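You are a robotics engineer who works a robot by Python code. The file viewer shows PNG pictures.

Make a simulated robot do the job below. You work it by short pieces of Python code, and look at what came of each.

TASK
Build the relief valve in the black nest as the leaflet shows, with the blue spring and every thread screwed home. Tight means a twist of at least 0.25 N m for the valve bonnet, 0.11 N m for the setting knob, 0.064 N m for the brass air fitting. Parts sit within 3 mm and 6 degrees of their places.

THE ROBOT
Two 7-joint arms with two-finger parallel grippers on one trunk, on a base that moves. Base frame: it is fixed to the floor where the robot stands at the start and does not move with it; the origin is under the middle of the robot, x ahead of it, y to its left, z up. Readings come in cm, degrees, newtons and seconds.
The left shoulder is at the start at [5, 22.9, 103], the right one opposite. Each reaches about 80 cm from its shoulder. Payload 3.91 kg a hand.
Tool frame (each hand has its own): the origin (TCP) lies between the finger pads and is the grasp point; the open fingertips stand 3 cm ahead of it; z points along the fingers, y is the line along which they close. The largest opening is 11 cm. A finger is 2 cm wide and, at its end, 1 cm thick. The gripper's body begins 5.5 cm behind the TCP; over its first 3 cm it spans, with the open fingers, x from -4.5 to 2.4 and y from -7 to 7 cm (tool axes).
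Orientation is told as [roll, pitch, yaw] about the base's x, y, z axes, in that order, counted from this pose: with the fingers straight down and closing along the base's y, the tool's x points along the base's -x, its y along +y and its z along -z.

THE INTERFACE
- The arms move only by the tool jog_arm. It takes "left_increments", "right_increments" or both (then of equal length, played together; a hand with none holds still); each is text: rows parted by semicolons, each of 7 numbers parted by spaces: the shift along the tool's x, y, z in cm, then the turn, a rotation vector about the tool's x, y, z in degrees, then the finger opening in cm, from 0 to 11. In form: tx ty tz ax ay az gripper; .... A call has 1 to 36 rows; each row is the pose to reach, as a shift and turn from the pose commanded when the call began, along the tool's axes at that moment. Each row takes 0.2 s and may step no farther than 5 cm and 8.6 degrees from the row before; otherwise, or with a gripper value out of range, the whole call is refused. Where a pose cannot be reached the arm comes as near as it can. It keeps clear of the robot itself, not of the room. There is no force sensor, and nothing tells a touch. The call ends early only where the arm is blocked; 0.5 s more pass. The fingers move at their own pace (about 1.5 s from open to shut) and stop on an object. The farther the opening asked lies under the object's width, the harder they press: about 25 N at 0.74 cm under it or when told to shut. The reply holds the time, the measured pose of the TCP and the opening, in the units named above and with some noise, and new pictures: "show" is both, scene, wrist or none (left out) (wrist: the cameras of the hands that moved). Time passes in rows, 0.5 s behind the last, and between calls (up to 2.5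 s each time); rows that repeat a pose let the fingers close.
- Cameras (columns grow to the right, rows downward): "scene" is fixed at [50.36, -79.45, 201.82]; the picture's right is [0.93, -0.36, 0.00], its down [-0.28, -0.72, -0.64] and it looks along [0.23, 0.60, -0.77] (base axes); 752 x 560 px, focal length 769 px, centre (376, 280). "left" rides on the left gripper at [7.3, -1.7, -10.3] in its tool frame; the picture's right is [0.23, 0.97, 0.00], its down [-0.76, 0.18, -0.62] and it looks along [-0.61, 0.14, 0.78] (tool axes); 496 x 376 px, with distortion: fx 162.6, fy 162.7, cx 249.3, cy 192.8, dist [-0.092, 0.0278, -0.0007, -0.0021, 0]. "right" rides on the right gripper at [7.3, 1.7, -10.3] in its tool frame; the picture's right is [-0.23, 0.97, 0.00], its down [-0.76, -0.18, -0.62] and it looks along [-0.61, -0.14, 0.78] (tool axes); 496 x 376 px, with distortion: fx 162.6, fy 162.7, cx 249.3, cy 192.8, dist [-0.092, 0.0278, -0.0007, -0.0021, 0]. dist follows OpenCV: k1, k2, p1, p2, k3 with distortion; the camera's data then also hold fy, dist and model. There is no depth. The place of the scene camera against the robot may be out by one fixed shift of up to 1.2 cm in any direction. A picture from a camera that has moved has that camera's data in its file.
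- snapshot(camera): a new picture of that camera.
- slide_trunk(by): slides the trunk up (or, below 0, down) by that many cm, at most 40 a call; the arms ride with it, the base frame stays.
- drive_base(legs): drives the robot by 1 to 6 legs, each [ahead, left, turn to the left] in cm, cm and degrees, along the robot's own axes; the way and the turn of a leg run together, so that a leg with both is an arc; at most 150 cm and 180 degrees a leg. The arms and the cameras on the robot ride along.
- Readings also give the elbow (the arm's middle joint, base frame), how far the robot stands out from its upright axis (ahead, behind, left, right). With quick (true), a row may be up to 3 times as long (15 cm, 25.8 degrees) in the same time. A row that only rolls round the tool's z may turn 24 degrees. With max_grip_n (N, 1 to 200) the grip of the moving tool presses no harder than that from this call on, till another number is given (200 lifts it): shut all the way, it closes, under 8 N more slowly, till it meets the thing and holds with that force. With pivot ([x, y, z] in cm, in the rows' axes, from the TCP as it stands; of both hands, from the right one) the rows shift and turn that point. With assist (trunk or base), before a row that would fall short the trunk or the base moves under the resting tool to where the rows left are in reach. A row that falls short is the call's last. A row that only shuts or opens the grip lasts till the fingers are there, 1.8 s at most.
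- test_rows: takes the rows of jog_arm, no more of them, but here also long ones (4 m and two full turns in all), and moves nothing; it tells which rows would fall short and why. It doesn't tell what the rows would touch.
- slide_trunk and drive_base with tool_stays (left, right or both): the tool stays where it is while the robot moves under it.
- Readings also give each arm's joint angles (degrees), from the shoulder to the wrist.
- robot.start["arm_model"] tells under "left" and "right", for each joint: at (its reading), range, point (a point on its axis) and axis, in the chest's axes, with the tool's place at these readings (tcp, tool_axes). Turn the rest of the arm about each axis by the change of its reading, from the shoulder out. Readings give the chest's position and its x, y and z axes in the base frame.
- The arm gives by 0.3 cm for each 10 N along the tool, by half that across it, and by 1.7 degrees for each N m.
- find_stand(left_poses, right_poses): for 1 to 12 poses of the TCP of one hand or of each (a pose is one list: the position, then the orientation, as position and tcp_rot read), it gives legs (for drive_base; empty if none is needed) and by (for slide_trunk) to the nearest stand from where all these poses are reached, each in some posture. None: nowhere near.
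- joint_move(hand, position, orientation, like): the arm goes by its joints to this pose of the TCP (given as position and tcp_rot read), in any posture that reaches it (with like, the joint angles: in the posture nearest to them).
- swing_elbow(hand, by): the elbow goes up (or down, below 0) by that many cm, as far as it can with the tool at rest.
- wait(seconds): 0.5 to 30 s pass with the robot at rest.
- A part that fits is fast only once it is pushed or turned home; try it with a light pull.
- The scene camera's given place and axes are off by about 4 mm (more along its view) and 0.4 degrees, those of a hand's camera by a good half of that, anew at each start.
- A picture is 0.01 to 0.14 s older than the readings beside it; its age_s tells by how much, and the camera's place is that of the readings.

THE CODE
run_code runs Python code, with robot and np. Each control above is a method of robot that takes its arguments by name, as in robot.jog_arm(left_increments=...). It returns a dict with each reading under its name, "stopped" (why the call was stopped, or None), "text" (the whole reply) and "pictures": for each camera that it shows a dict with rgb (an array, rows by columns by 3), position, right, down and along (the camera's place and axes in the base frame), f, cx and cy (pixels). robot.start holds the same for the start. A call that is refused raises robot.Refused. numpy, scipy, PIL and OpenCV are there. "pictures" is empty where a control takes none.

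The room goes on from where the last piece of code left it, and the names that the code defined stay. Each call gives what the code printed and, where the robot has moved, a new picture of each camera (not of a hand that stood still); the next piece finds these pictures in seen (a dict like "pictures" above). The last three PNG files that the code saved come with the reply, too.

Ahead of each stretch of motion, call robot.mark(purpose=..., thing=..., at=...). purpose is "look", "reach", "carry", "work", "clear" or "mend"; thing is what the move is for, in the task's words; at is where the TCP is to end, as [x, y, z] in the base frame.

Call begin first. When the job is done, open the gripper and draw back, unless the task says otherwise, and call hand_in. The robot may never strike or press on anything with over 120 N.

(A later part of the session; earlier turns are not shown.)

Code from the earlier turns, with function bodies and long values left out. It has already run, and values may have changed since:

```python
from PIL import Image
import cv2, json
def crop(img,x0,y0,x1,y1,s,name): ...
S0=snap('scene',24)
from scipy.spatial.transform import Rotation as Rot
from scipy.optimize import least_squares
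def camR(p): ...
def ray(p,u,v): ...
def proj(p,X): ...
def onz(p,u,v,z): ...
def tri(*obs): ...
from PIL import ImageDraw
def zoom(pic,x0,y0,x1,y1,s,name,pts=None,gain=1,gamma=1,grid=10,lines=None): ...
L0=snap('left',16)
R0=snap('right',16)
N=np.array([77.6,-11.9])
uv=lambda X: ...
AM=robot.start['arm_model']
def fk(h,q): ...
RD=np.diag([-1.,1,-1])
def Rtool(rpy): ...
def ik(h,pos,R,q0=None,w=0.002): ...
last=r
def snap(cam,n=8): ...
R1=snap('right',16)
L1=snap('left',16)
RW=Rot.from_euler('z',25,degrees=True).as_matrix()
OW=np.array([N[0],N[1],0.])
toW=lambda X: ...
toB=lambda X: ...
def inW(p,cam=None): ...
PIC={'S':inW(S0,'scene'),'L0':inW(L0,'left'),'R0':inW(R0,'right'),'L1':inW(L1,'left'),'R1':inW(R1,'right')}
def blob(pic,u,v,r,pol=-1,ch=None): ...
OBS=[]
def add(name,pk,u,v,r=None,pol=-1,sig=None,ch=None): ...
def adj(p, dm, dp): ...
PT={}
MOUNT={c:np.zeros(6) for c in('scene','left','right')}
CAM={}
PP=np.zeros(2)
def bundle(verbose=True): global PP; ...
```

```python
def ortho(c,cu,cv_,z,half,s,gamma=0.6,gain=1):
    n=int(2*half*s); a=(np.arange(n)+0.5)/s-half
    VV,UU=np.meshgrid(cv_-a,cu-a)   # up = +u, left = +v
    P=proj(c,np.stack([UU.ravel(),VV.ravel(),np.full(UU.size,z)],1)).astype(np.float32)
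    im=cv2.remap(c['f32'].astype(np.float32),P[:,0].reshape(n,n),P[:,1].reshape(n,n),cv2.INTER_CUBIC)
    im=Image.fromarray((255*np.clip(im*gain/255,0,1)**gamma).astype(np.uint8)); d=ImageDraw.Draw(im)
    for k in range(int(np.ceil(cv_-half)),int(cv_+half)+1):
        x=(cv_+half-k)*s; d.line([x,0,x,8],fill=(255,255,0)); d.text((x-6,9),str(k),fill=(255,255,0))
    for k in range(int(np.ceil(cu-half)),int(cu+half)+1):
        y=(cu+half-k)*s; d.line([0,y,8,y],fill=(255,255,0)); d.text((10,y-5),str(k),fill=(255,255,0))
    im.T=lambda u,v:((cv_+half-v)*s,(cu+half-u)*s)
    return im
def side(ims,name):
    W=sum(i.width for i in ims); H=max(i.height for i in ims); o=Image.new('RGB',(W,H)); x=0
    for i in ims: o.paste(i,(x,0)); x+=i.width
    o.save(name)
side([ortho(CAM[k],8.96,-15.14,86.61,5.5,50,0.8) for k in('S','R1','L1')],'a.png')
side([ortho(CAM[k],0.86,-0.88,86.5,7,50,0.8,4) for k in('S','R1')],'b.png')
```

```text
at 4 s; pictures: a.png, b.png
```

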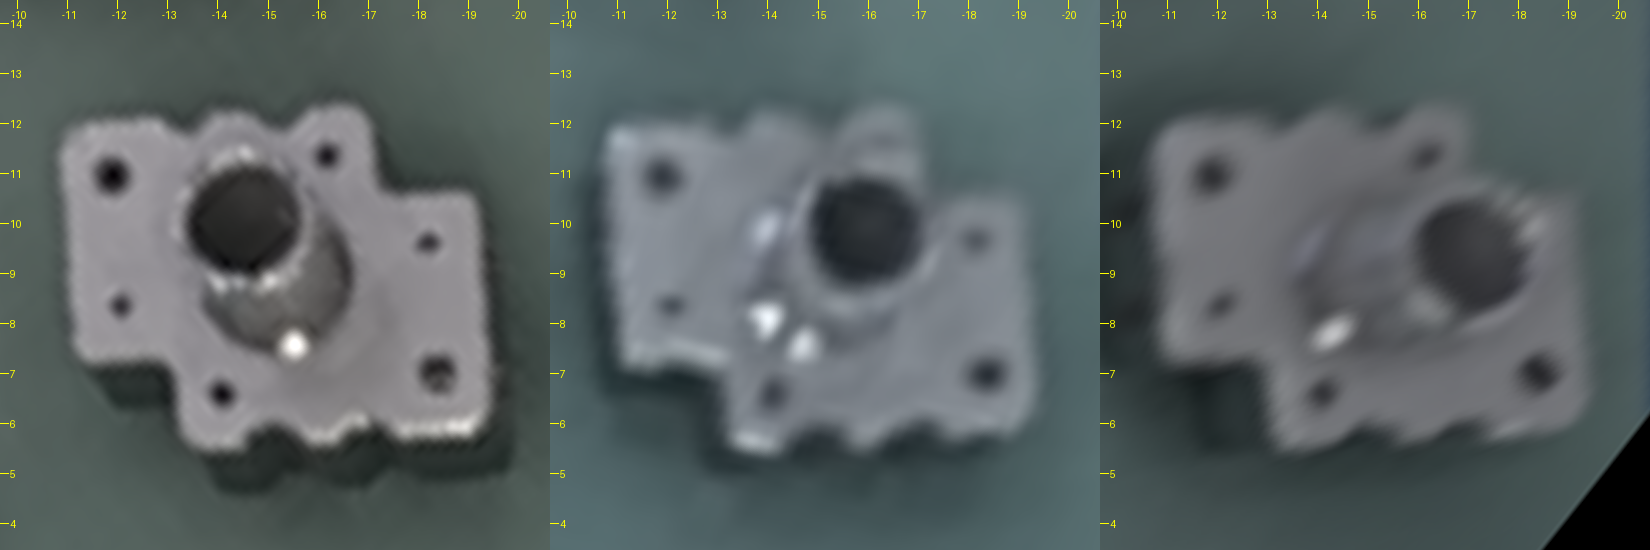

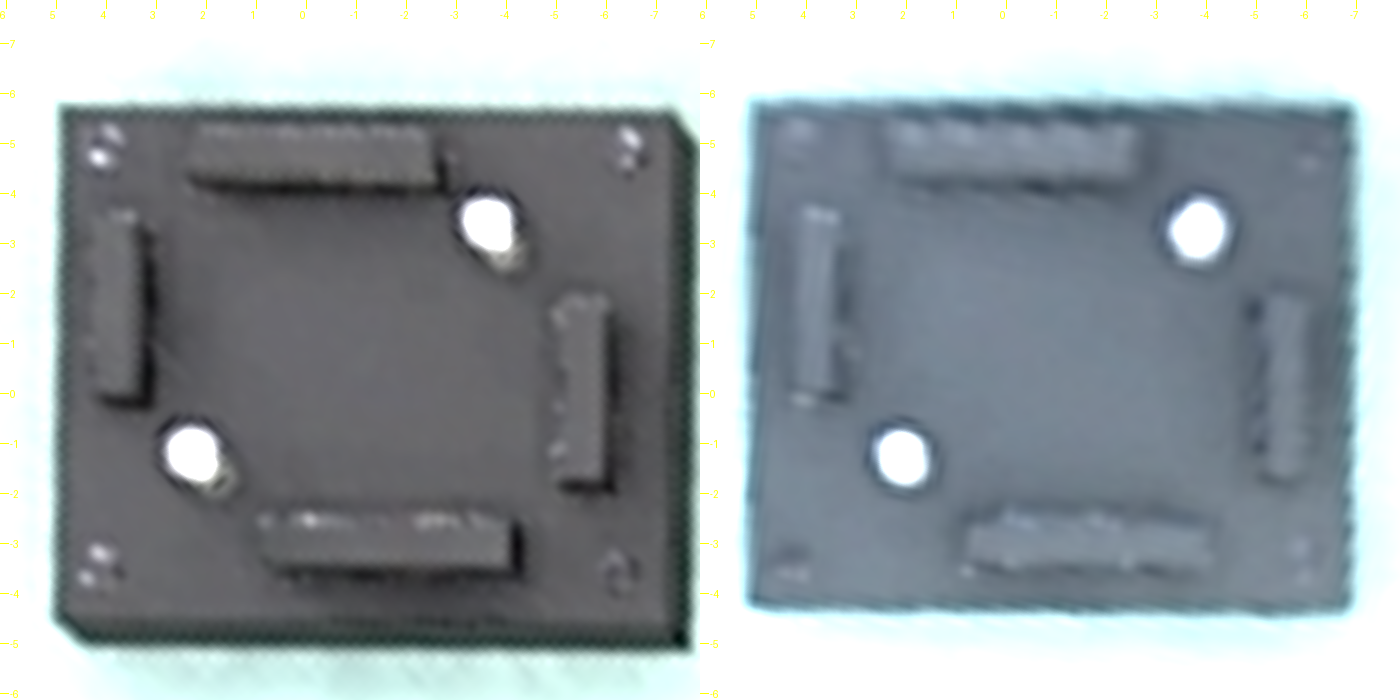

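```python
def samp(c,P,ch=None):
    g=c['f32'].mean(2) if ch is None else c['f32']@np.array(ch,np.float32)
    sh=P.shape[:-1]; p=proj(c,P.reshape(-1,3)).astype(np.float32)
    return cv2.remap(g.astype(np.float32),p[:,0].reshape(sh[0],-1),p[:,1].reshape(sh[0],-1),cv2.INTER_CUBIC).reshape(sh)
from scipy.ndimage import gaussian_filter1d
def edge(c,a,b,z,w=0.5,n=30,pol=0,ch=None):
    a=np.array(a,float);b=np.array(b,float); t=(b-a)/np.linalg.norm(b-a); nn=np.array([-t[1],t[0]])
    s=np.linspace(0,1,n); o=np.linspace(-w,w,101)
    P=a+(b-a)*s[:,None,None]+nn*o[None,:,None]; P=np.concatenate([P,np.full(P.shape[:2]+(1,),z)],2)
    g=gaussian_filter1d(samp(c,P,ch),6,axis=1,order=1,mode='nearest'); g=np.abs(g) if pol==0 else g*pol
    k=o[g.argmax(1)]; L=np.linalg.norm(b-a); m=np.polyfit((s-0.5)*L,k,1)
    return (a+b)/2+nn*m[1], np.degrees(np.arctan2(t[1],t[0])+m[0]), np.std(k-np.polyval(m,(s-0.5)*L))
for k in('S','R1','L1'):
    print(k)
    for nm,a,b,z in [('bodyL',(7.7,-11.1),(11.4,-10.85),86.61),('bodyR',(6.4,-19.45),(10.2,-19.2),86.61),('nestFar',(5.95,-6.6),(6.0,4.7),85.9),('nestNear',(-4.25,-6.6),(-4.2,4.7),85.9),('nestL',(-3.7,5.25),(5.5,5.2),85.9),('nestR',(-3.7,-7.05),(5.5,-7.1),85.9)]:
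        print('  ',nm,edge(CAM[k],a,b,z,0.4))
```

```text
S
   bodyL (array([  9.552, -11.003]), np.float64(4.136585824270845), np.float64(0.02005900281960498))
   bodyR (array([  8.301, -19.335]), np.float64(3.581549791564486), np.float64(0.027913150260829106))
   nestFar (array([ 6.031, -0.95 ]), np.float64(89.5530866537797), np.float64(0.016278840791675))
   nestNear (array([-4.327, -0.95 ]), np.float64(89.63578280719466), np.float64(0.11846481906279296))
   nestL (array([0.9  , 5.298]), np.float64(-0.7462821024920534), np.float64(0.01580364498021688))
   nestR (array([ 0.899, -7.334]), np.float64(2.1372682324308863), np.float64(0.12459881422486131))
R1
   bodyL (array([  9.544, -10.885]), np.float64(4.228289751500832), np.float64(0.05106520384641494))
   bodyR (array([  8.294, -19.227]), np.float64(4.976978203454681), np.float64(0.04550097642379202))
   nestFar (array([ 6.063, -0.95 ]), np.float64(89.28903469556548), np.float64(0.017289498206679795))
   nestNear (array([-4.398, -0.949]), np.float64(89.53267431211398), np.float64(0.01919548416386663))
   nestL (array([0.9  , 5.304]), np.float64(-0.34063718858359876), np.float64(0.03474183231877887))
   nestR (array([ 0.9  , -7.121]), np.float64(-0.746603532693249), np.float64(0.03437637333803425))
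L1
   bodyL (array([  9.538, -10.797]), np.float64(3.676471337212552), np.float64(0.053107228541850744))
   bodyR (array([  8.296, -19.259]), np.float64(4.851179982683278), np.float64(0.04821831783422232))
   nestFar (array([ 6.092, -0.951]), np.float64(89.51487893732849), np.float64(0.049311956406306534))
   nestNear (array([-3.992, -0.951]), np.float64(93.05485003620241), np.float64(0.14100528848431992))
   nestL (array([0.901, 5.319]), np.float64(-0.4412448415577242), np.float64(0.049458825247706846))
   nestR (array([ 0.9  , -7.147]), np.float64(1.9035884761619104), np.float64(0.15357005743664695))
at 4 s; pictures: none, as the robot has not moved
```

```python
def Rw(yaw): return Rtool([0,0,yaw])
def meas(r,h): return toW(r[h+'_position']), RW.T@Rtool(r[h+'_tcp_rot'])
def yawof(R): return Rot.from_matrix(R@RD).as_euler('xyz',degrees=True)
ch=np.array(last['chest position'])
CMD={}
for h in('left','right'):
    p0=np.array([37.34,-15.41,103.0])+Rot.from_euler('z',24.9,degrees=True).apply(AM[h]['tcp'])
    CMD[h]={'p':(toW(p0)*2+meas(last,h)[0])/3,'yaw':-0.1 if h=='left' else -0.25,'g':11.0,'tilt':np.zeros(2)}
    print(h,toW(p0),meas(last,h)[0])
def Rc(yaw,tilt): return Rtool([tilt[0],tilt[1],0])if False else Rot.from_rotvec(np.radians([tilt[0],tilt[1],0])).as_matrix()@Rw(yaw)
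LOG=[]
def mkrows(h,poses):
    c=CMD[h]; R0_=Rc(c['yaw'],c['tilt']); out=[]
    for p,yaw,g,tl in poses:
        t=R0_.T@(p-c['p']); rv=Rot.from_matrix(R0_.T@Rc(yaw,tl)).as_rotvec(degrees=True)
        out.append(' '.join('%.3f'%x for x in (*t,*rv,g)))
    return '; '.join(out)
def plan(h,way,step=3.0,dyaw=7.5,n=None,ease=True):
    # way: list of dicts p,yaw,g -> rounded path, eased
    c=CMD[h]; K=[np.r_[c['p'],c['yaw'],c['g'],c['tilt']]]
    for w in way:
        k=K[-1].copy()
        if 'p' in w:k[:3]=w['p']
        if 'yaw' in w:k[3]=w['yaw']
        if 'g' in w:k[4]=w['g']
        if 'tilt' in w:k[5:7]=w['tilt']
        K.append(k)
    K=np.array(K); L=np.maximum(np.maximum(np.linalg.norm(np.diff(K[:,:3],axis=0),axis=1)/step,np.abs(np.diff(K[:,3]))/dyaw),1e-3)
    S=np.r_[0,np.cumsum(L)]
    if n is None: n=max(1,int(np.ceil(S[-1]+(1.6 if ease and S[-1]>1 else 0))))
    t=np.arange(1,n+1)/n
    if ease and n>2:
        a=min(0.5,1.5/n); vm=1/(1-a); t=np.where(t<a,vm*t*t/(2*a),np.where(t>1-a,1-vm*(1-t)**2/(2*a),vm*(t-a/2)))
    Q=np.stack([np.interp(t*S[-1],S,K[:,j]) for j in range(7)],1)
    return [(q[:3],q[3],q[4],q[5:7]) for q in Q]
def report(r,h):
    p,R=meas(r,h); c=CMD[h]; e=Rot.from_matrix(R@Rc(c['yaw'],c['tilt']).T).as_rotvec(degrees=True)
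    LOG.append((h,c['p'].copy(),c['yaw'],p,e,r[h+'_opening'],np.array(r[h+'_joint angles']),np.array(r['chest position'])))
    print(h,'cmd',np.round(c['p'],2),round(c['yaw'],1),'| off',np.round(p-c['p'],2),np.round(e,2),'open',r[h+'_opening'],'q',r[h+'_joint angles'],'chest',r['chest position'][2],'t',r['clock'],'STOP '+str(r['stopped']) if r['stopped'] else '')
def run(test=False,**kw):
    global last
    a={h+'_increments':mkrows(h,kw[h]) for h in('left','right') if h in kw}
    if test: 
        r=robot.test_rows(**a); print(r['text']); return r
    r=robot.jog_arm(**a,**{k:v for k,v in kw.items() if k not in('left','right')}); last=r
    for h in('left','right'):
        if h in kw:
            p,yaw,g,tl=kw[h][-1]; CMD[h].update(p=np.array(p),yaw=float(yaw),g=float(g),tilt=np.array(tl)); report(r,h)
    if r['stopped']: print(r['text'])
    return r
def mark(purpose,thing,p): robot.mark(purpose=purpose,thing=thing,at=[float(x) for x in toB(p)])
def take(key,cam,n=12):
    PIC[key]=inW(snap(cam,n),cam); CAM[key]=adj(PIC[key],MOUNT[cam],np.zeros(6)); return CAM[key]
P=plan('right',[dict(p=[8.0,-13.9,99],yaw=4.2,g=10.4),dict(p=[8.96,-15.13,94.5])])
run(test=True,right=P)
mark('reach','valve body',[8.96,-15.13,88.6])
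run(right=P)
take('R2','right')
zoom(CAM['R2'],120,20,400,230,5,'a.png',gamma=0.7,pts=proj(CAM['R2'],[PT[n] for n in('port1','port2','hA','hB','hC','hD','bore','pin1','pin2','nestB')]))
```

```text
left [  8.063  27.663 119.52 ] [  8.215  27.814 119.53 ]
right [  0.34   -2.483 112.44 ] [  0.502  -2.496 112.29 ]
every row is in reach
right cmd [  8.96 -15.13  94.5 ] 4.2 | off [-0.17  0.07 -0.12] [ 0.19  0.11 -0.  ] open 10.4 q [113.4, 54.6, -102.6, 96.5, -75.7, 95.0, -143.3] chest 102.86 t 6.7
at 7 s; pictures: scene, right, a.png
```

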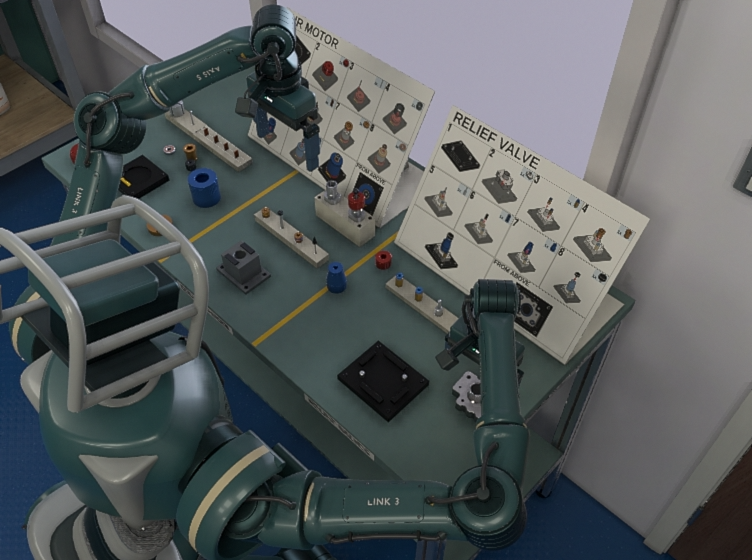

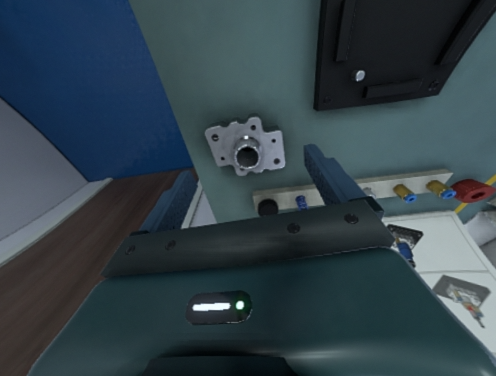

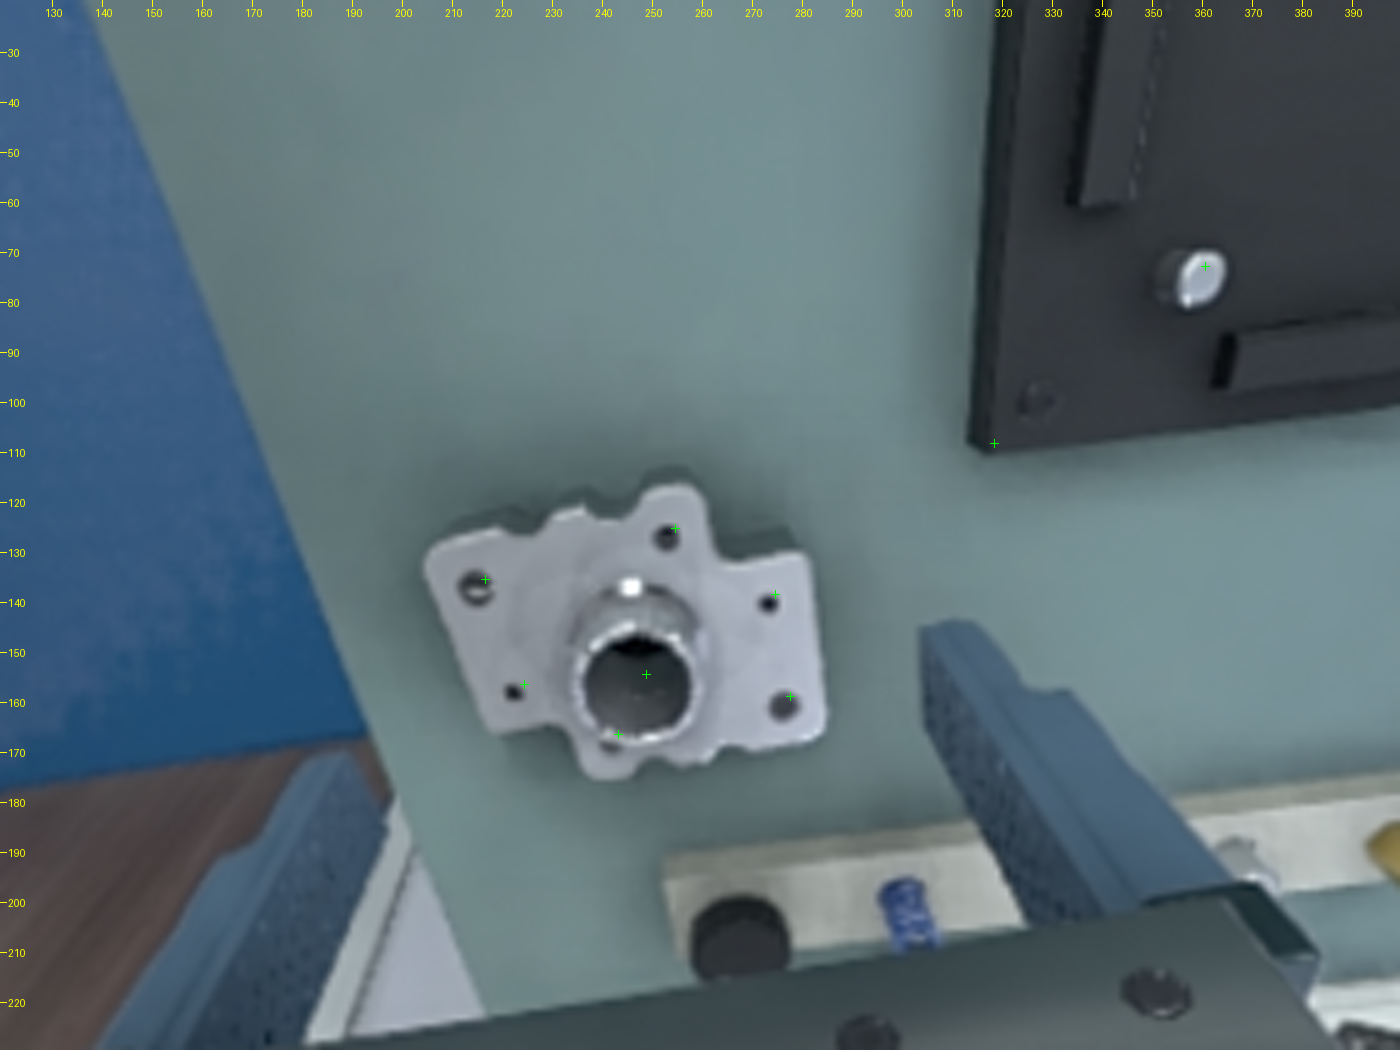

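```python
for n,u,v,r_,pol in [('port1',276.3,160.6,4.5,-1),('port2',214.8,137.2,None,-1),('hA',273,140.3,3,-1),('hB',252.9,127,3.5,-1),('hC',222,158,3,-1),('bore',246.8,156.7,None,-1),('pin2',359.8,75.2,7,1),('nestB',317.2,109.8,None,1),('fit2',410.5,198.3,None,1),('fit1',447,193.7,None,1)][:8]:
    add(n,'R2',u,v,r_,pol)
bundle()
MT={'right':(np.array([7.3,1.7,-10.25]),np.array([[-0.2276,0.9738,0],[-0.7618,-0.178,-0.6229],[-0.6066,-0.1418,0.7823]])),
    'left':(np.array([7.3,-1.7,-10.25]),np.array([[0.2276,0.9738,0],[-0.7618,0.178,-0.6229],[-0.6066,0.1418,0.7823]]))}
def toolcam(pic,h,m=None):
    q=dict(pic); q['position']=MT[h][0].copy(); q['right'],q['down'],q['along']=MT[h][1]
    return adj(q,np.zeros(6) if m is None else m,np.zeros(6))
def fingers(g):
    L=[]
    for s in(1,-1):
        y=s*g/2; L.append([[1,y,-3],[1,y,3],[-1,y,3],[-1,y,-3]]); L.append([[1,y,3],[1,y+s,3],[1,y+s,0]])
    return L
def poly(c,L):
    out=[]
    for l in L:
        l=np.array(l,float); pts=np.concatenate([np.linspace(l[i],l[i+1],8) for i in range(len(l)-1)]); out.append(proj(c,pts))
    return out
tc=toolcam(PIC['R2'],'right')
zoom(PIC['R2'],130,130,370,245,6,'a.png',gamma=0.6,lines=poly(tc,fingers(10.4)))
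```

```text
scene [ 0.219  0.21   0.806  0.246 -0.45  -0.142]
left [-0.153  0.113 -0.298  0.006  0.072  0.117]
right [ 0.103 -0.101  0.228  0.127  0.184  0.115]
L0 [ 0.012 -0.048 -0.018 -0.038 -0.017 -0.004]
L1 [-0.054  0.087 -0.02   0.039  0.029  0.022]
R0 [-0.028  0.026  0.023  0.019  0.041 -0.02 ]
R1 [-0.001  0.032 -0.032  0.019  0.017  0.011]
R2 [ 0.06  -0.1    0.042 -0.019 -0.031  0.027]
S [ 0.002  0.002  0.007  0.016 -0.026 -0.01 ]
bearing [12.264 76.101 84.903] [('S', [0.1, 0.2]), ('L0', [-0.0, -0.0]), ('L1', [0.2, 0.2])]
bonnet [10.685 20.575 90.045] [('S', [-0.1, -0.0]), ('R1', [-0.1, 0.1]), ('L1', [0.0, -0.0])]
bore [  9.017 -15.241  88.661] [('S', [-0.0, 0.2]), ('R1', [0.0, 0.3]), ('L1', [-0.0, 0.0]), ('R2', [0.1, -0.1])]
bush [14.303 70.534 87.242] [('S', [-0.1, 0.1]), ('L0', [0.2, 0.2]), ('L1', [-0.1, -0.0])]
fit1 [18.533 11.352 88.513] [('S', [-0.0, 0.0]), ('L1', [-0.0, 0.1])]
fit2 [18.564  6.368 88.386] [('S', [0.1, 0.1]), ('L1', [-0.1, 0.1]), ('R1', [0.2, -0.1])]
g1 [-1.93  39.888 85.212] [('S', [0.0, -0.1]), ('L0', [0.1, -0.2]), ('R0', [-0.0, 0.1])]
g2 [-2.033 32.456 85.287] [('S', [0.1, -0.0]), ('L0', [-0.1, -0.0]), ('R0', [0.1, -0.1])]
g3 [ 2.551 32.407 85.258] [('S', [-0.1, 0.0]), ('L0', [0.1, 0.1]), ('R0', [-0.1, 0.0])]
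hA [  8.429 -12.192  86.699] [('S', [0.0, -0.0]), ('R1', [0.1, 0.0]), ('L1', [0.0, -0.0]), ('R2', [-0.0, -0.0])]
hB [  6.664 -14.23   86.688] [('S', [0.1, 0.1]), ('R1', [0.1, 0.0]), ('L1', [0.0, -0.1]), ('R2', [0.0, 0.0])]
hC [  9.697 -18.341  86.697] [('S', [0.1, 0.0]), ('R1', [-0.2, -0.1]), ('R2', [0.1, 0.0])]
hD [ 11.416 -16.306  86.698] [('S', [-0.1, 0.0]), ('L1', [-0.0, 0.1])]
house [ 8.612 58.148 90.193] [('S', [-0.0, 0.1]), ('L0', [-0.2, -0.0]), ('L1', [0.2, 0.2])]
nestA [ 6.115  5.087 85.989] [('S', [-0.0, 0.1]), ('R1', [0.1, 0.0]), ('L1', [-0.1, 0.1])]
nestB [ 6.023 -7.237 85.962] [('S', [-0.0, 0.0]), ('R1', [0.1, -0.3]), ('L1', [-0.1, 0.0]), ('R2', [-0.0, 0.1])]
nestD [-4.109  5.279 85.64 ] [('S', [0.3, 0.1]), ('R1', [0.3, 0.2]), ('L1', [0.2, -0.3])]
pin1 [-1.323  1.938 86.954] [('S', [0.1, -0.1]), ('R1', [-0.0, -0.3]), ('L1', [-0.1, 0.1])]
pin2 [ 3.225 -3.937 87.009] [('S', [-0.1, -0.0]), ('R1', [-0.0, 0.0]), ('L1', [-0.1, 0.2]), ('R2', [-0.0, -0.1])]
poptip [18.628  1.377 89.422] [('S', [0.1, -0.1]), ('R1', [-0.0, -0.0]), ('L1', [0.1, -0.2])]
port1 [ 11.025 -12.01   86.702] [('S', [-0.0, -0.0]), ('R1', [0.1, 0.1]), ('L1', [-0.0, -0.0]), ('R2', [-0.1, -0.0])]
port2 [  7.078 -18.524  86.738] [('S', [-0.0, 0.0]), ('R1', [-0.0, 0.1]), ('L1', [0.1, -0.1]), ('R2', [0.0, 0.1])]
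redcap [21.194 17.906 86.637] [('S', [0.0, -0.0]), ('L1', [0.0, -0.1])]
tapeL [-9.295 50.826 84.321] [('S', [0.1, -0.1]), ('L0', [-0.2, 0.1]), ('R0', [0.0, -0.2])]
tapeR [-9.589 21.767 84.386] [('S', [0.1, -0.1]), ('L0', [-0.0, -0.2])]
at 7 s; pictures: a.png
```

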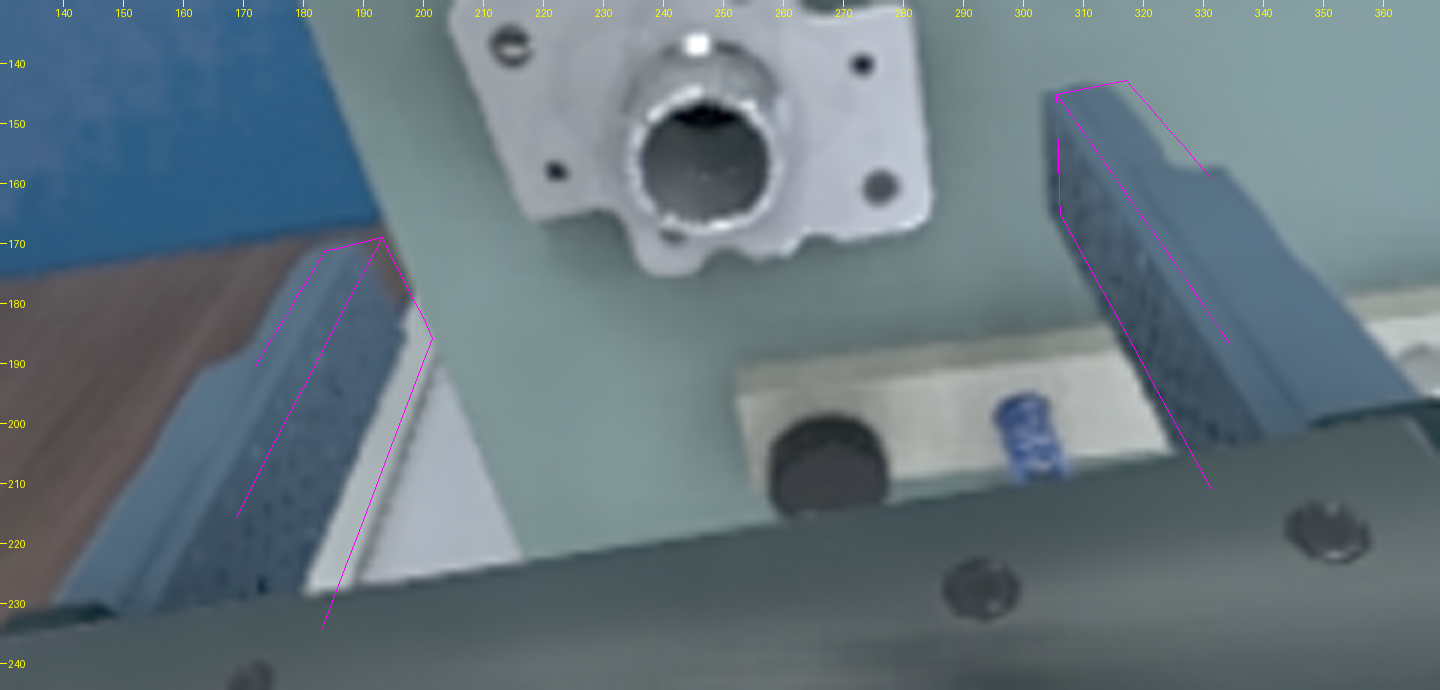

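```python
def zim(pic,x0,y0,x1,y1,s,**kw):
    zoom(pic,x0,y0,x1,y1,s,'/tmp/_t.bmp',**kw); return Image.open('/tmp/_t.bmp').copy()
side([zim(PIC['R2'],165,160,205,205,16,gamma=0.6,grid=5),zim(PIC['R2'],295,135,335,180,16,gamma=0.6,grid=5)],'a.png')
side([zim(PIC['R1'],165,160,205,205,16,gamma=0.6,grid=5),zim(PIC['R1'],295,135,335,180,16,gamma=0.6,grid=5)],'b.png')
side([zim(PIC['L0'],165,135,205,180,16,gamma=0.6,grid=5),zim(PIC['L0'],295,160,335,205,16,gamma=0.6,grid=5)],'c.png')
for h,k,g in(('right','R2',10.4),('right','R1',11),('left','L0',11)):
    print(k,proj(toolcam(PIC[k],h),[[1,-g/2,3],[-1,-g/2,3],[1,g/2,3],[-1,g/2,3]]).ravel())
```

```text
R2 [193.205 169.161 201.64  185.857 305.618 145.261 306.18  165.316]
R1 [190.324 169.812 198.927 186.404 309.1   144.567 309.398 164.701]
L0 [189.147 144.411 188.892 164.611 307.987 169.884 299.473 186.421]
at 7 s; pictures: a.png, b.png, c.png
```

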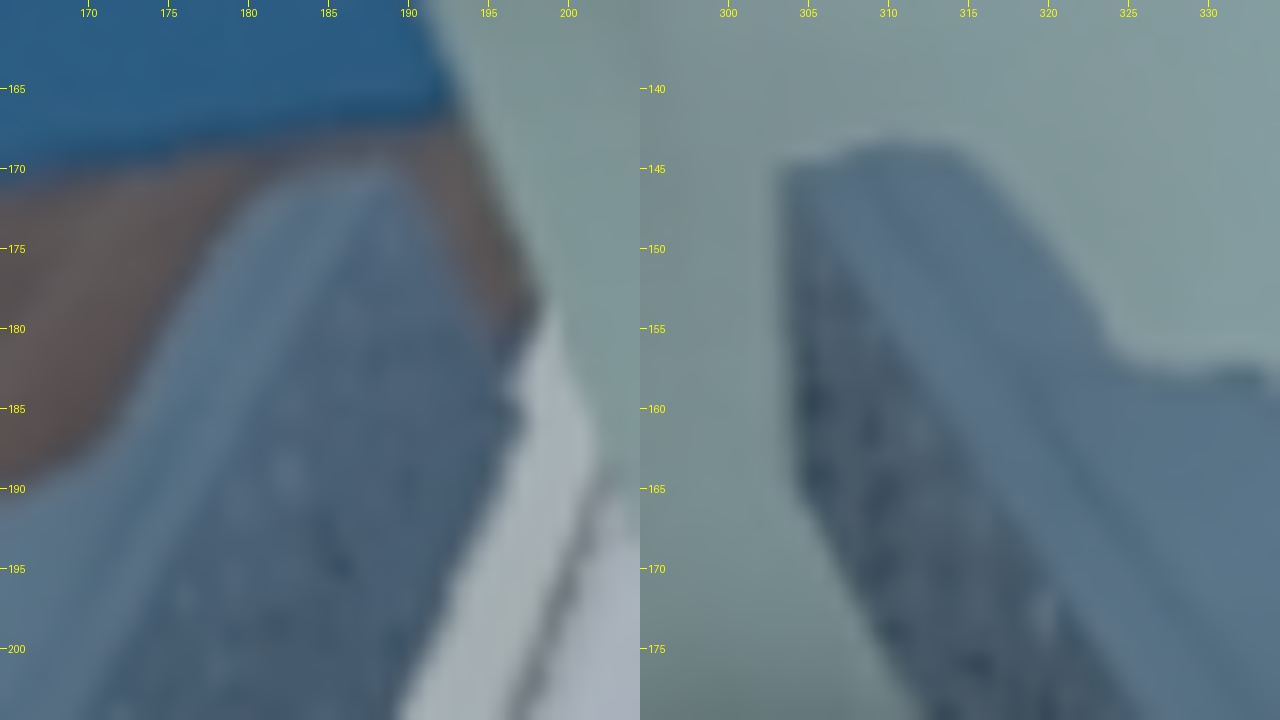

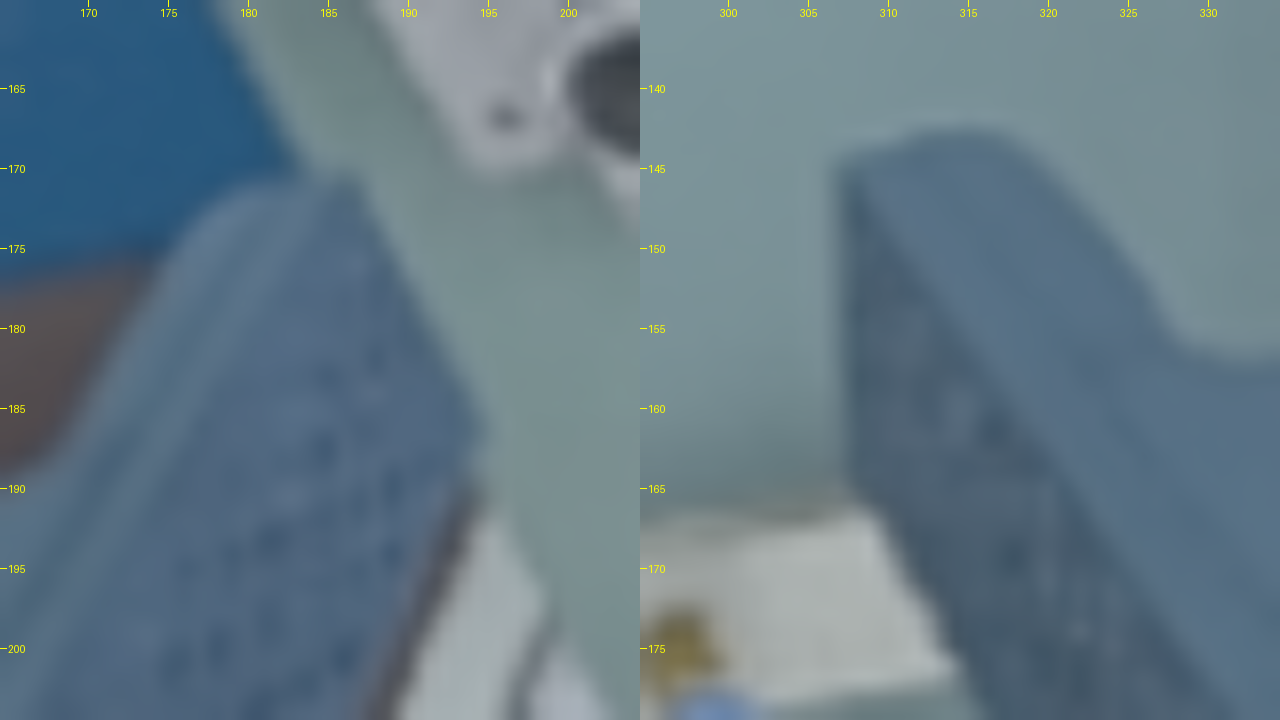

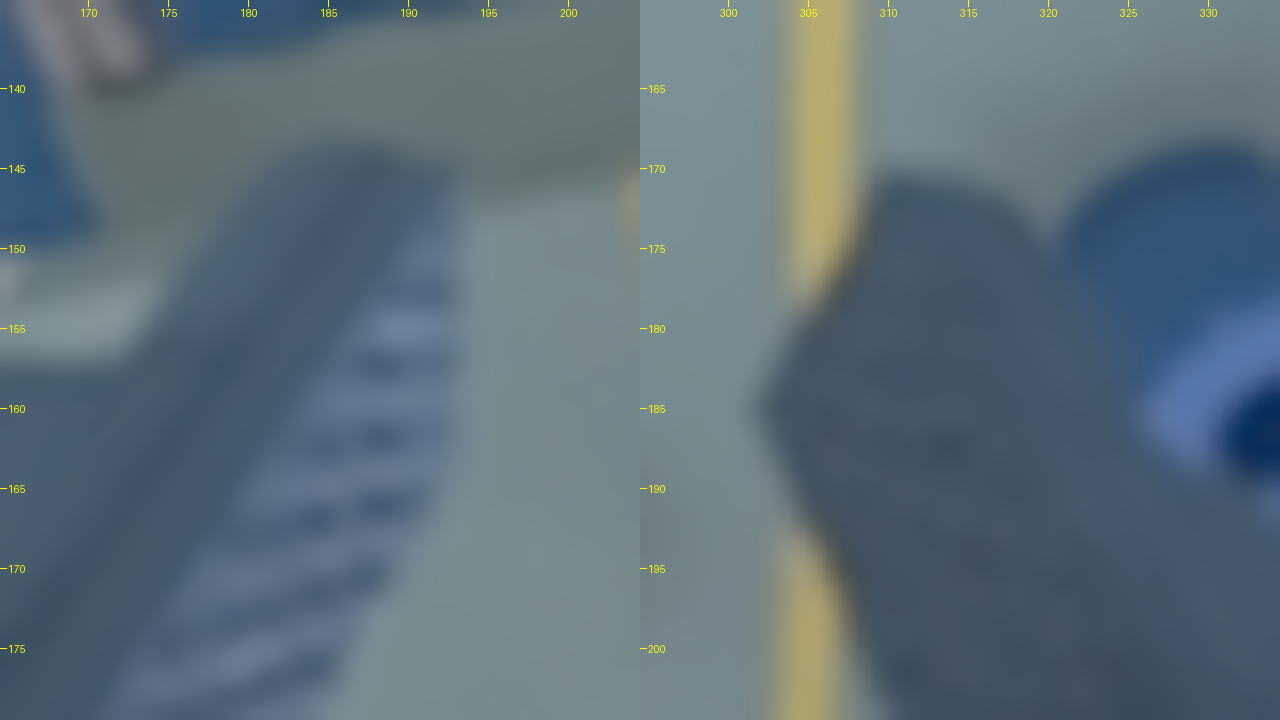

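```python
TOBS={'right':[([1,-5.5,3],186.5,170.1),([-1,-5.5,3],194.8,186.2),([1,5.5,3],306.8,144.3),([-1,5.5,3],307.4,164.8),([1,5.2,3],303.2,144.7),([-1,5.2,3],304.1,165.2),([1,-5.2,3],189.3,169.4)],
      'left':[([1,-5.5,3],193.3,144.7),([-1,-5.5,3],192.8,164.3),([1,5.5,3],309.3,170.0),([-1,5.5,3],301.5,185.2)]}
for h in MT:
    u_,s_,vt_=np.linalg.svd(MT[h][1]); MT[h]=(MT[h][0],u_@vt_)
def tool_of(c,h,m=None):
    t=toolcam(c,h,m); R=camR(c).T@camR(t); return c['position']-R@t['position'],R
RD_={'R0':meas(robot.start,'right'),'L0':meas(robot.start,'left'),'R2':meas(last,'right'),
     'R1':(toW([79.11,-13.95,112.29]),RW.T@Rtool([0.1,0.1,24.7])),'L1':(toW([73.29,16.78,119.53]),RW.T@Rtool([0.1,0,24.9]))}
CM_={'R2':(CMD['right']['p'].copy(),Rw(4.2)),'R1':((np.array([0.34,-2.483,112.44])*2+[0.502,-2.496,112.29])/3,Rw(-0.25)),'L1':(CMD['left']['p'].copy(),Rw(-0.1))}
OFF={'left':np.zeros(6),'right':np.zeros(6)}; TOOL={}
rv=lambda R:Rot.from_matrix(R).as_rotvec(degrees=True)
rm=lambda v:Rot.from_rotvec(v,degrees=True).as_matrix()
def bundle(verbose=1):
    names=sorted({o[0] for o in OBS}); names=[n for n in names if sum(o[0]==n for o in OBS)>1]
    obs=[o for o in OBS if o[0] in names]; pks=sorted({o[1] for o in obs}); cams=['scene','left','right']
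    X0=np.array([PT[n] if n in PT else tri(*[(CAM.get(o[1],PIC[o[1]]),o[2],o[3]) for o in obs if o[0]==n])[0] for n in names])
    by={k:[o for o in obs if o[1]==k] for k in pks}
    pre={k:([names.index(a[0]) for a in by[k]],np.array([a[2:4] for a in by[k]]),np.array([a[4] for a in by[k]])[:,None]) for k in pks}
    T0={k:tool_of(PIC[k],PIC[k]['cam']) for k in pks if PIC[k]['cam']!='scene'}
    def un(x): return x[:18].reshape(3,6),x[18:30].reshape(2,6),x[30:30+6*len(pks)].reshape(-1,6),x[30+6*len(pks):].reshape(-1,3)
    def cam(k,m,d,tc):
        h=PIC[k]['cam']
        if h=='scene': return adj(PIC[k],m[0],np.zeros(6)),None
        p=T0[k][0]+d[:3]; R=rm(d[3:])@T0[k][1]; q=dict(PIC[k]); t=tc[h]
        q['position']=p+R@t['position']; q['right'],q['down'],q['along']=np.array([t['right'],t['down'],t['along']])@R.T
        return q,(p,R)
    def f(x):
        m,off,dp,X=un(x); r=[]; tc={'left':toolcam(PIC['L0'],'left',m[1]),'right':toolcam(PIC['R0'],'right',m[2])}
        for i,k in enumerate(pks):
            c,T=cam(k,m,dp[i],tc); ix,uvs,sg=pre[k]
            r.append(((proj(c,X[ix])-uvs)/sg).ravel())
            if T is not None:
                if k in RD_: r+= [(T[0]-RD_[k][0])/.09,rv(T[1]@RD_[k][1].T)/.1]
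                if k in CM_:
                    o=off[cams.index(PIC[k]['cam'])-1]; r+=[(T[0]-CM_[k][0]-o[:3])/.05,(rv(T[1]@CM_[k][1].T)-o[3:])/.12]
        for h in tc: r.append(((proj(tc[h],[a[0] for a in TOBS[h]])-np.array([a[1:] for a in TOBS[h]]))/.5).ravel())
        r.append(m[0]/[.8,.8,.8,.3,.3,.3]); r.append((m[1:]/[.2,.2,.25,.2,.2,.2]).ravel()); r.append((dp/[.09,.09,.09,.1,.1,.1]).ravel()); r.append(off.ravel()/.3)
        return np.concatenate(r)
    s=least_squares(f,np.r_[MOUNT['scene'],MOUNT['left'],MOUNT['right'],OFF['left'],OFF['right'],np.zeros(6*len(pks)),X0.ravel()],loss='soft_l1',f_scale=2,max_nfev=15)
    m,off,dp,X=un(s.x)
    for i,c in enumerate(cams): MOUNT[c]=m[i]
    OFF['left'],OFF['right']=off
    tc={h:toolcam(PIC[h[0].upper()+'0'],h,MOUNT[h]) for h in('left','right')}
    for i,k in enumerate(pks): CAM[k],TOOL[k]=cam(k,m,dp[i],tc)
    for n,x in zip(names,X): PT[n]=x
    if verbose:
        for c in cams: print(c,MOUNT[c],OFF.get(c,''))
        for i,k in enumerate(pks):
            if TOOL[k] is not None: print(k,'tool',TOOL[k][0],yawof(TOOL[k][1]),'-cmd',TOOL[k][0]-CM_[k][0] if k in CM_ else '','dp',dp[i])
        for n in names:
            e=[(o[1],np.round(proj(CAM[o[1]],PT[n])[0]-o[2:4],1).tolist()) for o in obs if o[0]==n]
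            print(n,PT[n],e if verbose>1 else [a for a in e if np.abs(a[1]).max()>0.5])
def take(key,cam,n=12,free=True):
    PIC[key]=inW(snap(cam,n),cam); CAM[key]=adj(PIC[key],MOUNT[cam],np.zeros(6))
    if cam!='scene':
        RD_[key]=meas(last,cam); c=CMD[cam]
        if free: CM_[key]=(c['p'].copy(),Rc(c['yaw'],c['tilt']))
    return CAM[key]
bundle()
```

```text
scene [ 0.245  0.162  0.92   0.216 -0.444 -0.144] 
left [-0.267  0.026 -0.31   0.196 -0.041  0.087] [ 0.069 -0.03  -0.063  0.042 -0.016 -0.006]
right [ 0.346 -0.116  0.247  0.283  0.176  0.12 ] [-0.051  0.045 -0.105  0.163  0.054  0.06 ]
L0 tool [-17.7    36.716 119.473] [  0.038  -0.046 -24.961] -cmd  dp [-0.066  0.033  0.032  0.059  0.018  0.002]
L1 tool [  8.184  27.682 119.458] [ 0.049 -0.018 -0.107] -cmd [ 0.071 -0.031 -0.065] dp [ 0.093  0.093  0.146 -0.023 -0.016  0.023]
R0 tool [-37.452  12.598 112.38 ] [  0.147   0.03  -25.14 ] -cmd  dp [-0.029 -0.052  0.012 -0.023 -0.022 -0.069]
R1 tool [  0.414  -2.464 112.304] [ 0.176  0.041 -0.206] -cmd [ 0.02   0.023 -0.086] dp [-0.025  0.004  0.028 -0.117  0.002 -0.049]
R2 tool [  8.836 -15.063  94.373] [0.181 0.064 4.285] -cmd [-0.124  0.067 -0.127] dp [-0.021  0.017 -0.069  0.001  0.044 -0.015]
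bearing [12.222 76.044 85.214] []
bonnet [10.751 20.703 90.117] []
bore [  9.131 -15.066  88.659] []
bush [14.258 70.491 87.54 ] []
fit1 [18.602 11.504 88.59 ] []
fit2 [18.638  6.528 88.45 ] []
g1 [-1.944 39.883 85.476] []
g2 [-2.037 32.483 85.538] []
g3 [ 2.541 32.437 85.507] []
hA [  8.543 -12.014  86.705] []
hB [  6.779 -14.052  86.682] []
hC [  9.805 -18.168  86.712] []
hD [ 11.533 -16.127  86.693] []
house [ 8.597 58.142 90.439] []
nestA [ 6.206  5.249 86.041] []
nestB [ 6.133 -7.061 85.979] []
nestD [-4.003  5.439 85.682] []
pin1 [-1.221  2.105 86.993] []
pin2 [ 3.334 -3.766 87.031] []
poptip [18.708  1.542 89.476] []
port1 [ 11.138 -11.834  86.713] []
port2 [  7.201 -18.35   86.717] []
redcap [21.262 18.056 86.721] []
tapeL [-9.293 50.751 84.584] []
tapeR [-9.563 21.82  84.597] []
at 7 s; pictures: none, as the robot has not moved
```

```python
def hold(h,g,n=1):
    c=CMD[h]; return [(c['p'].copy(),c['yaw'],g,c['tilt'].copy())]*n
def then(P,g,n=1):
    p,y,_,t=P[-1]; return P+[(p,y,g,t)]*n
P=plan('right',[dict(p=[9.29,-15.16,91.5],tilt=[-0.17,-0.05]),dict(p=[9.29,-15.16,88.75])],step=2)
mark('reach','valve body',[9.29,-15.16,88.75])
run(right=then(P,7.2))
take('R3','right',free=False)
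zoom(CAM['R3'],150,70,350,230,7,'a.png',gamma=0.7,pts=proj(CAM['R3'],[PT[n] for n in('port1','port2','hA','hB','hC','hD','bore','pin1','pin2','nestB')]))
```

```text
right cmd [  9.29 -15.16  88.75] 4.2 | off [-0.11  0.08 -0.13] [ 0.18 -0.15  0.1 ] open 8.18 q [107.9, 55.3, -105.7, 98.4, -80.2, 87.7, -142.9] chest 103.09 t 9.1
at 9 s; pictures: scene, right, a.png
```

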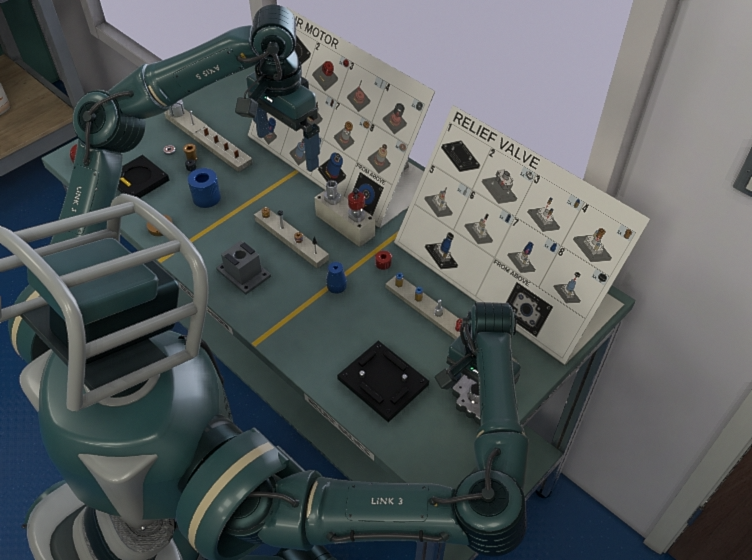

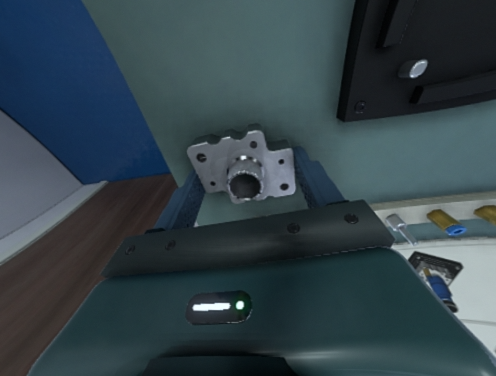

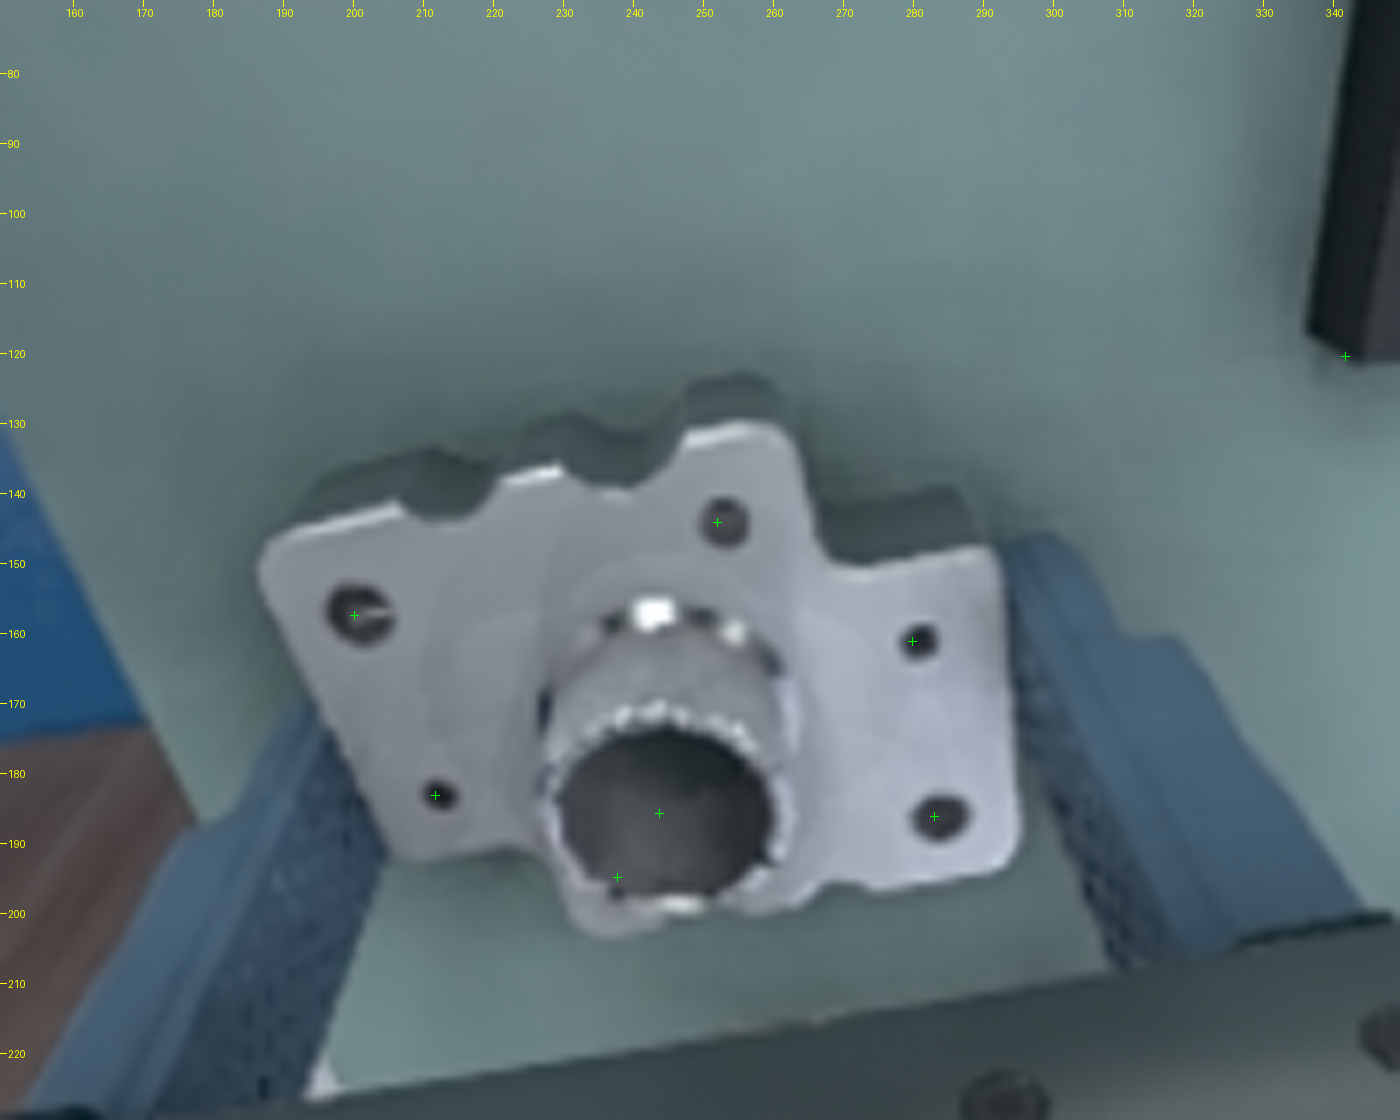

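```python
P=plan('right',[dict(p=[9.29,-15.16,91.5]),dict(p=[8.3,-13.5,93.2]),dict(p=[2.0,-2.4,93.2],yaw=-0.5),dict(p=[1.17,-0.90,91.8],yaw=-0.55)],step=2.2)
mark('carry','valve body',[1.17,-0.9,90.2])
run(right=P)
take('R4','right'); take('L2','left',free=False); take('S2','scene')
zoom(CAM['R4'],140,60,360,230,6,'a.png',gamma=0.5,pts=proj(CAM['R4'],[PT[n] for n in('pin1','pin2','nestA','nestB','nestD')]))
zoom(CAM['L2'],50,0,190,110,8,'b.png',gamma=0.5)
zoom(CAM['S2'],320,300,460,430,7,'c.png',gamma=0.5)
```

```text
right cmd [ 1.17 -0.9  91.8 ] -0.6 | off [-0.07  0.17  0.17] [0.27 0.15 0.25] open 7.22 q [113.2, 42.2, -101.9, 115.4, -72.8, 86.4, -108.9] chest 103.01 t 11.9
at 12 s; pictures: scene, right, a.png, b.png, c.png
```

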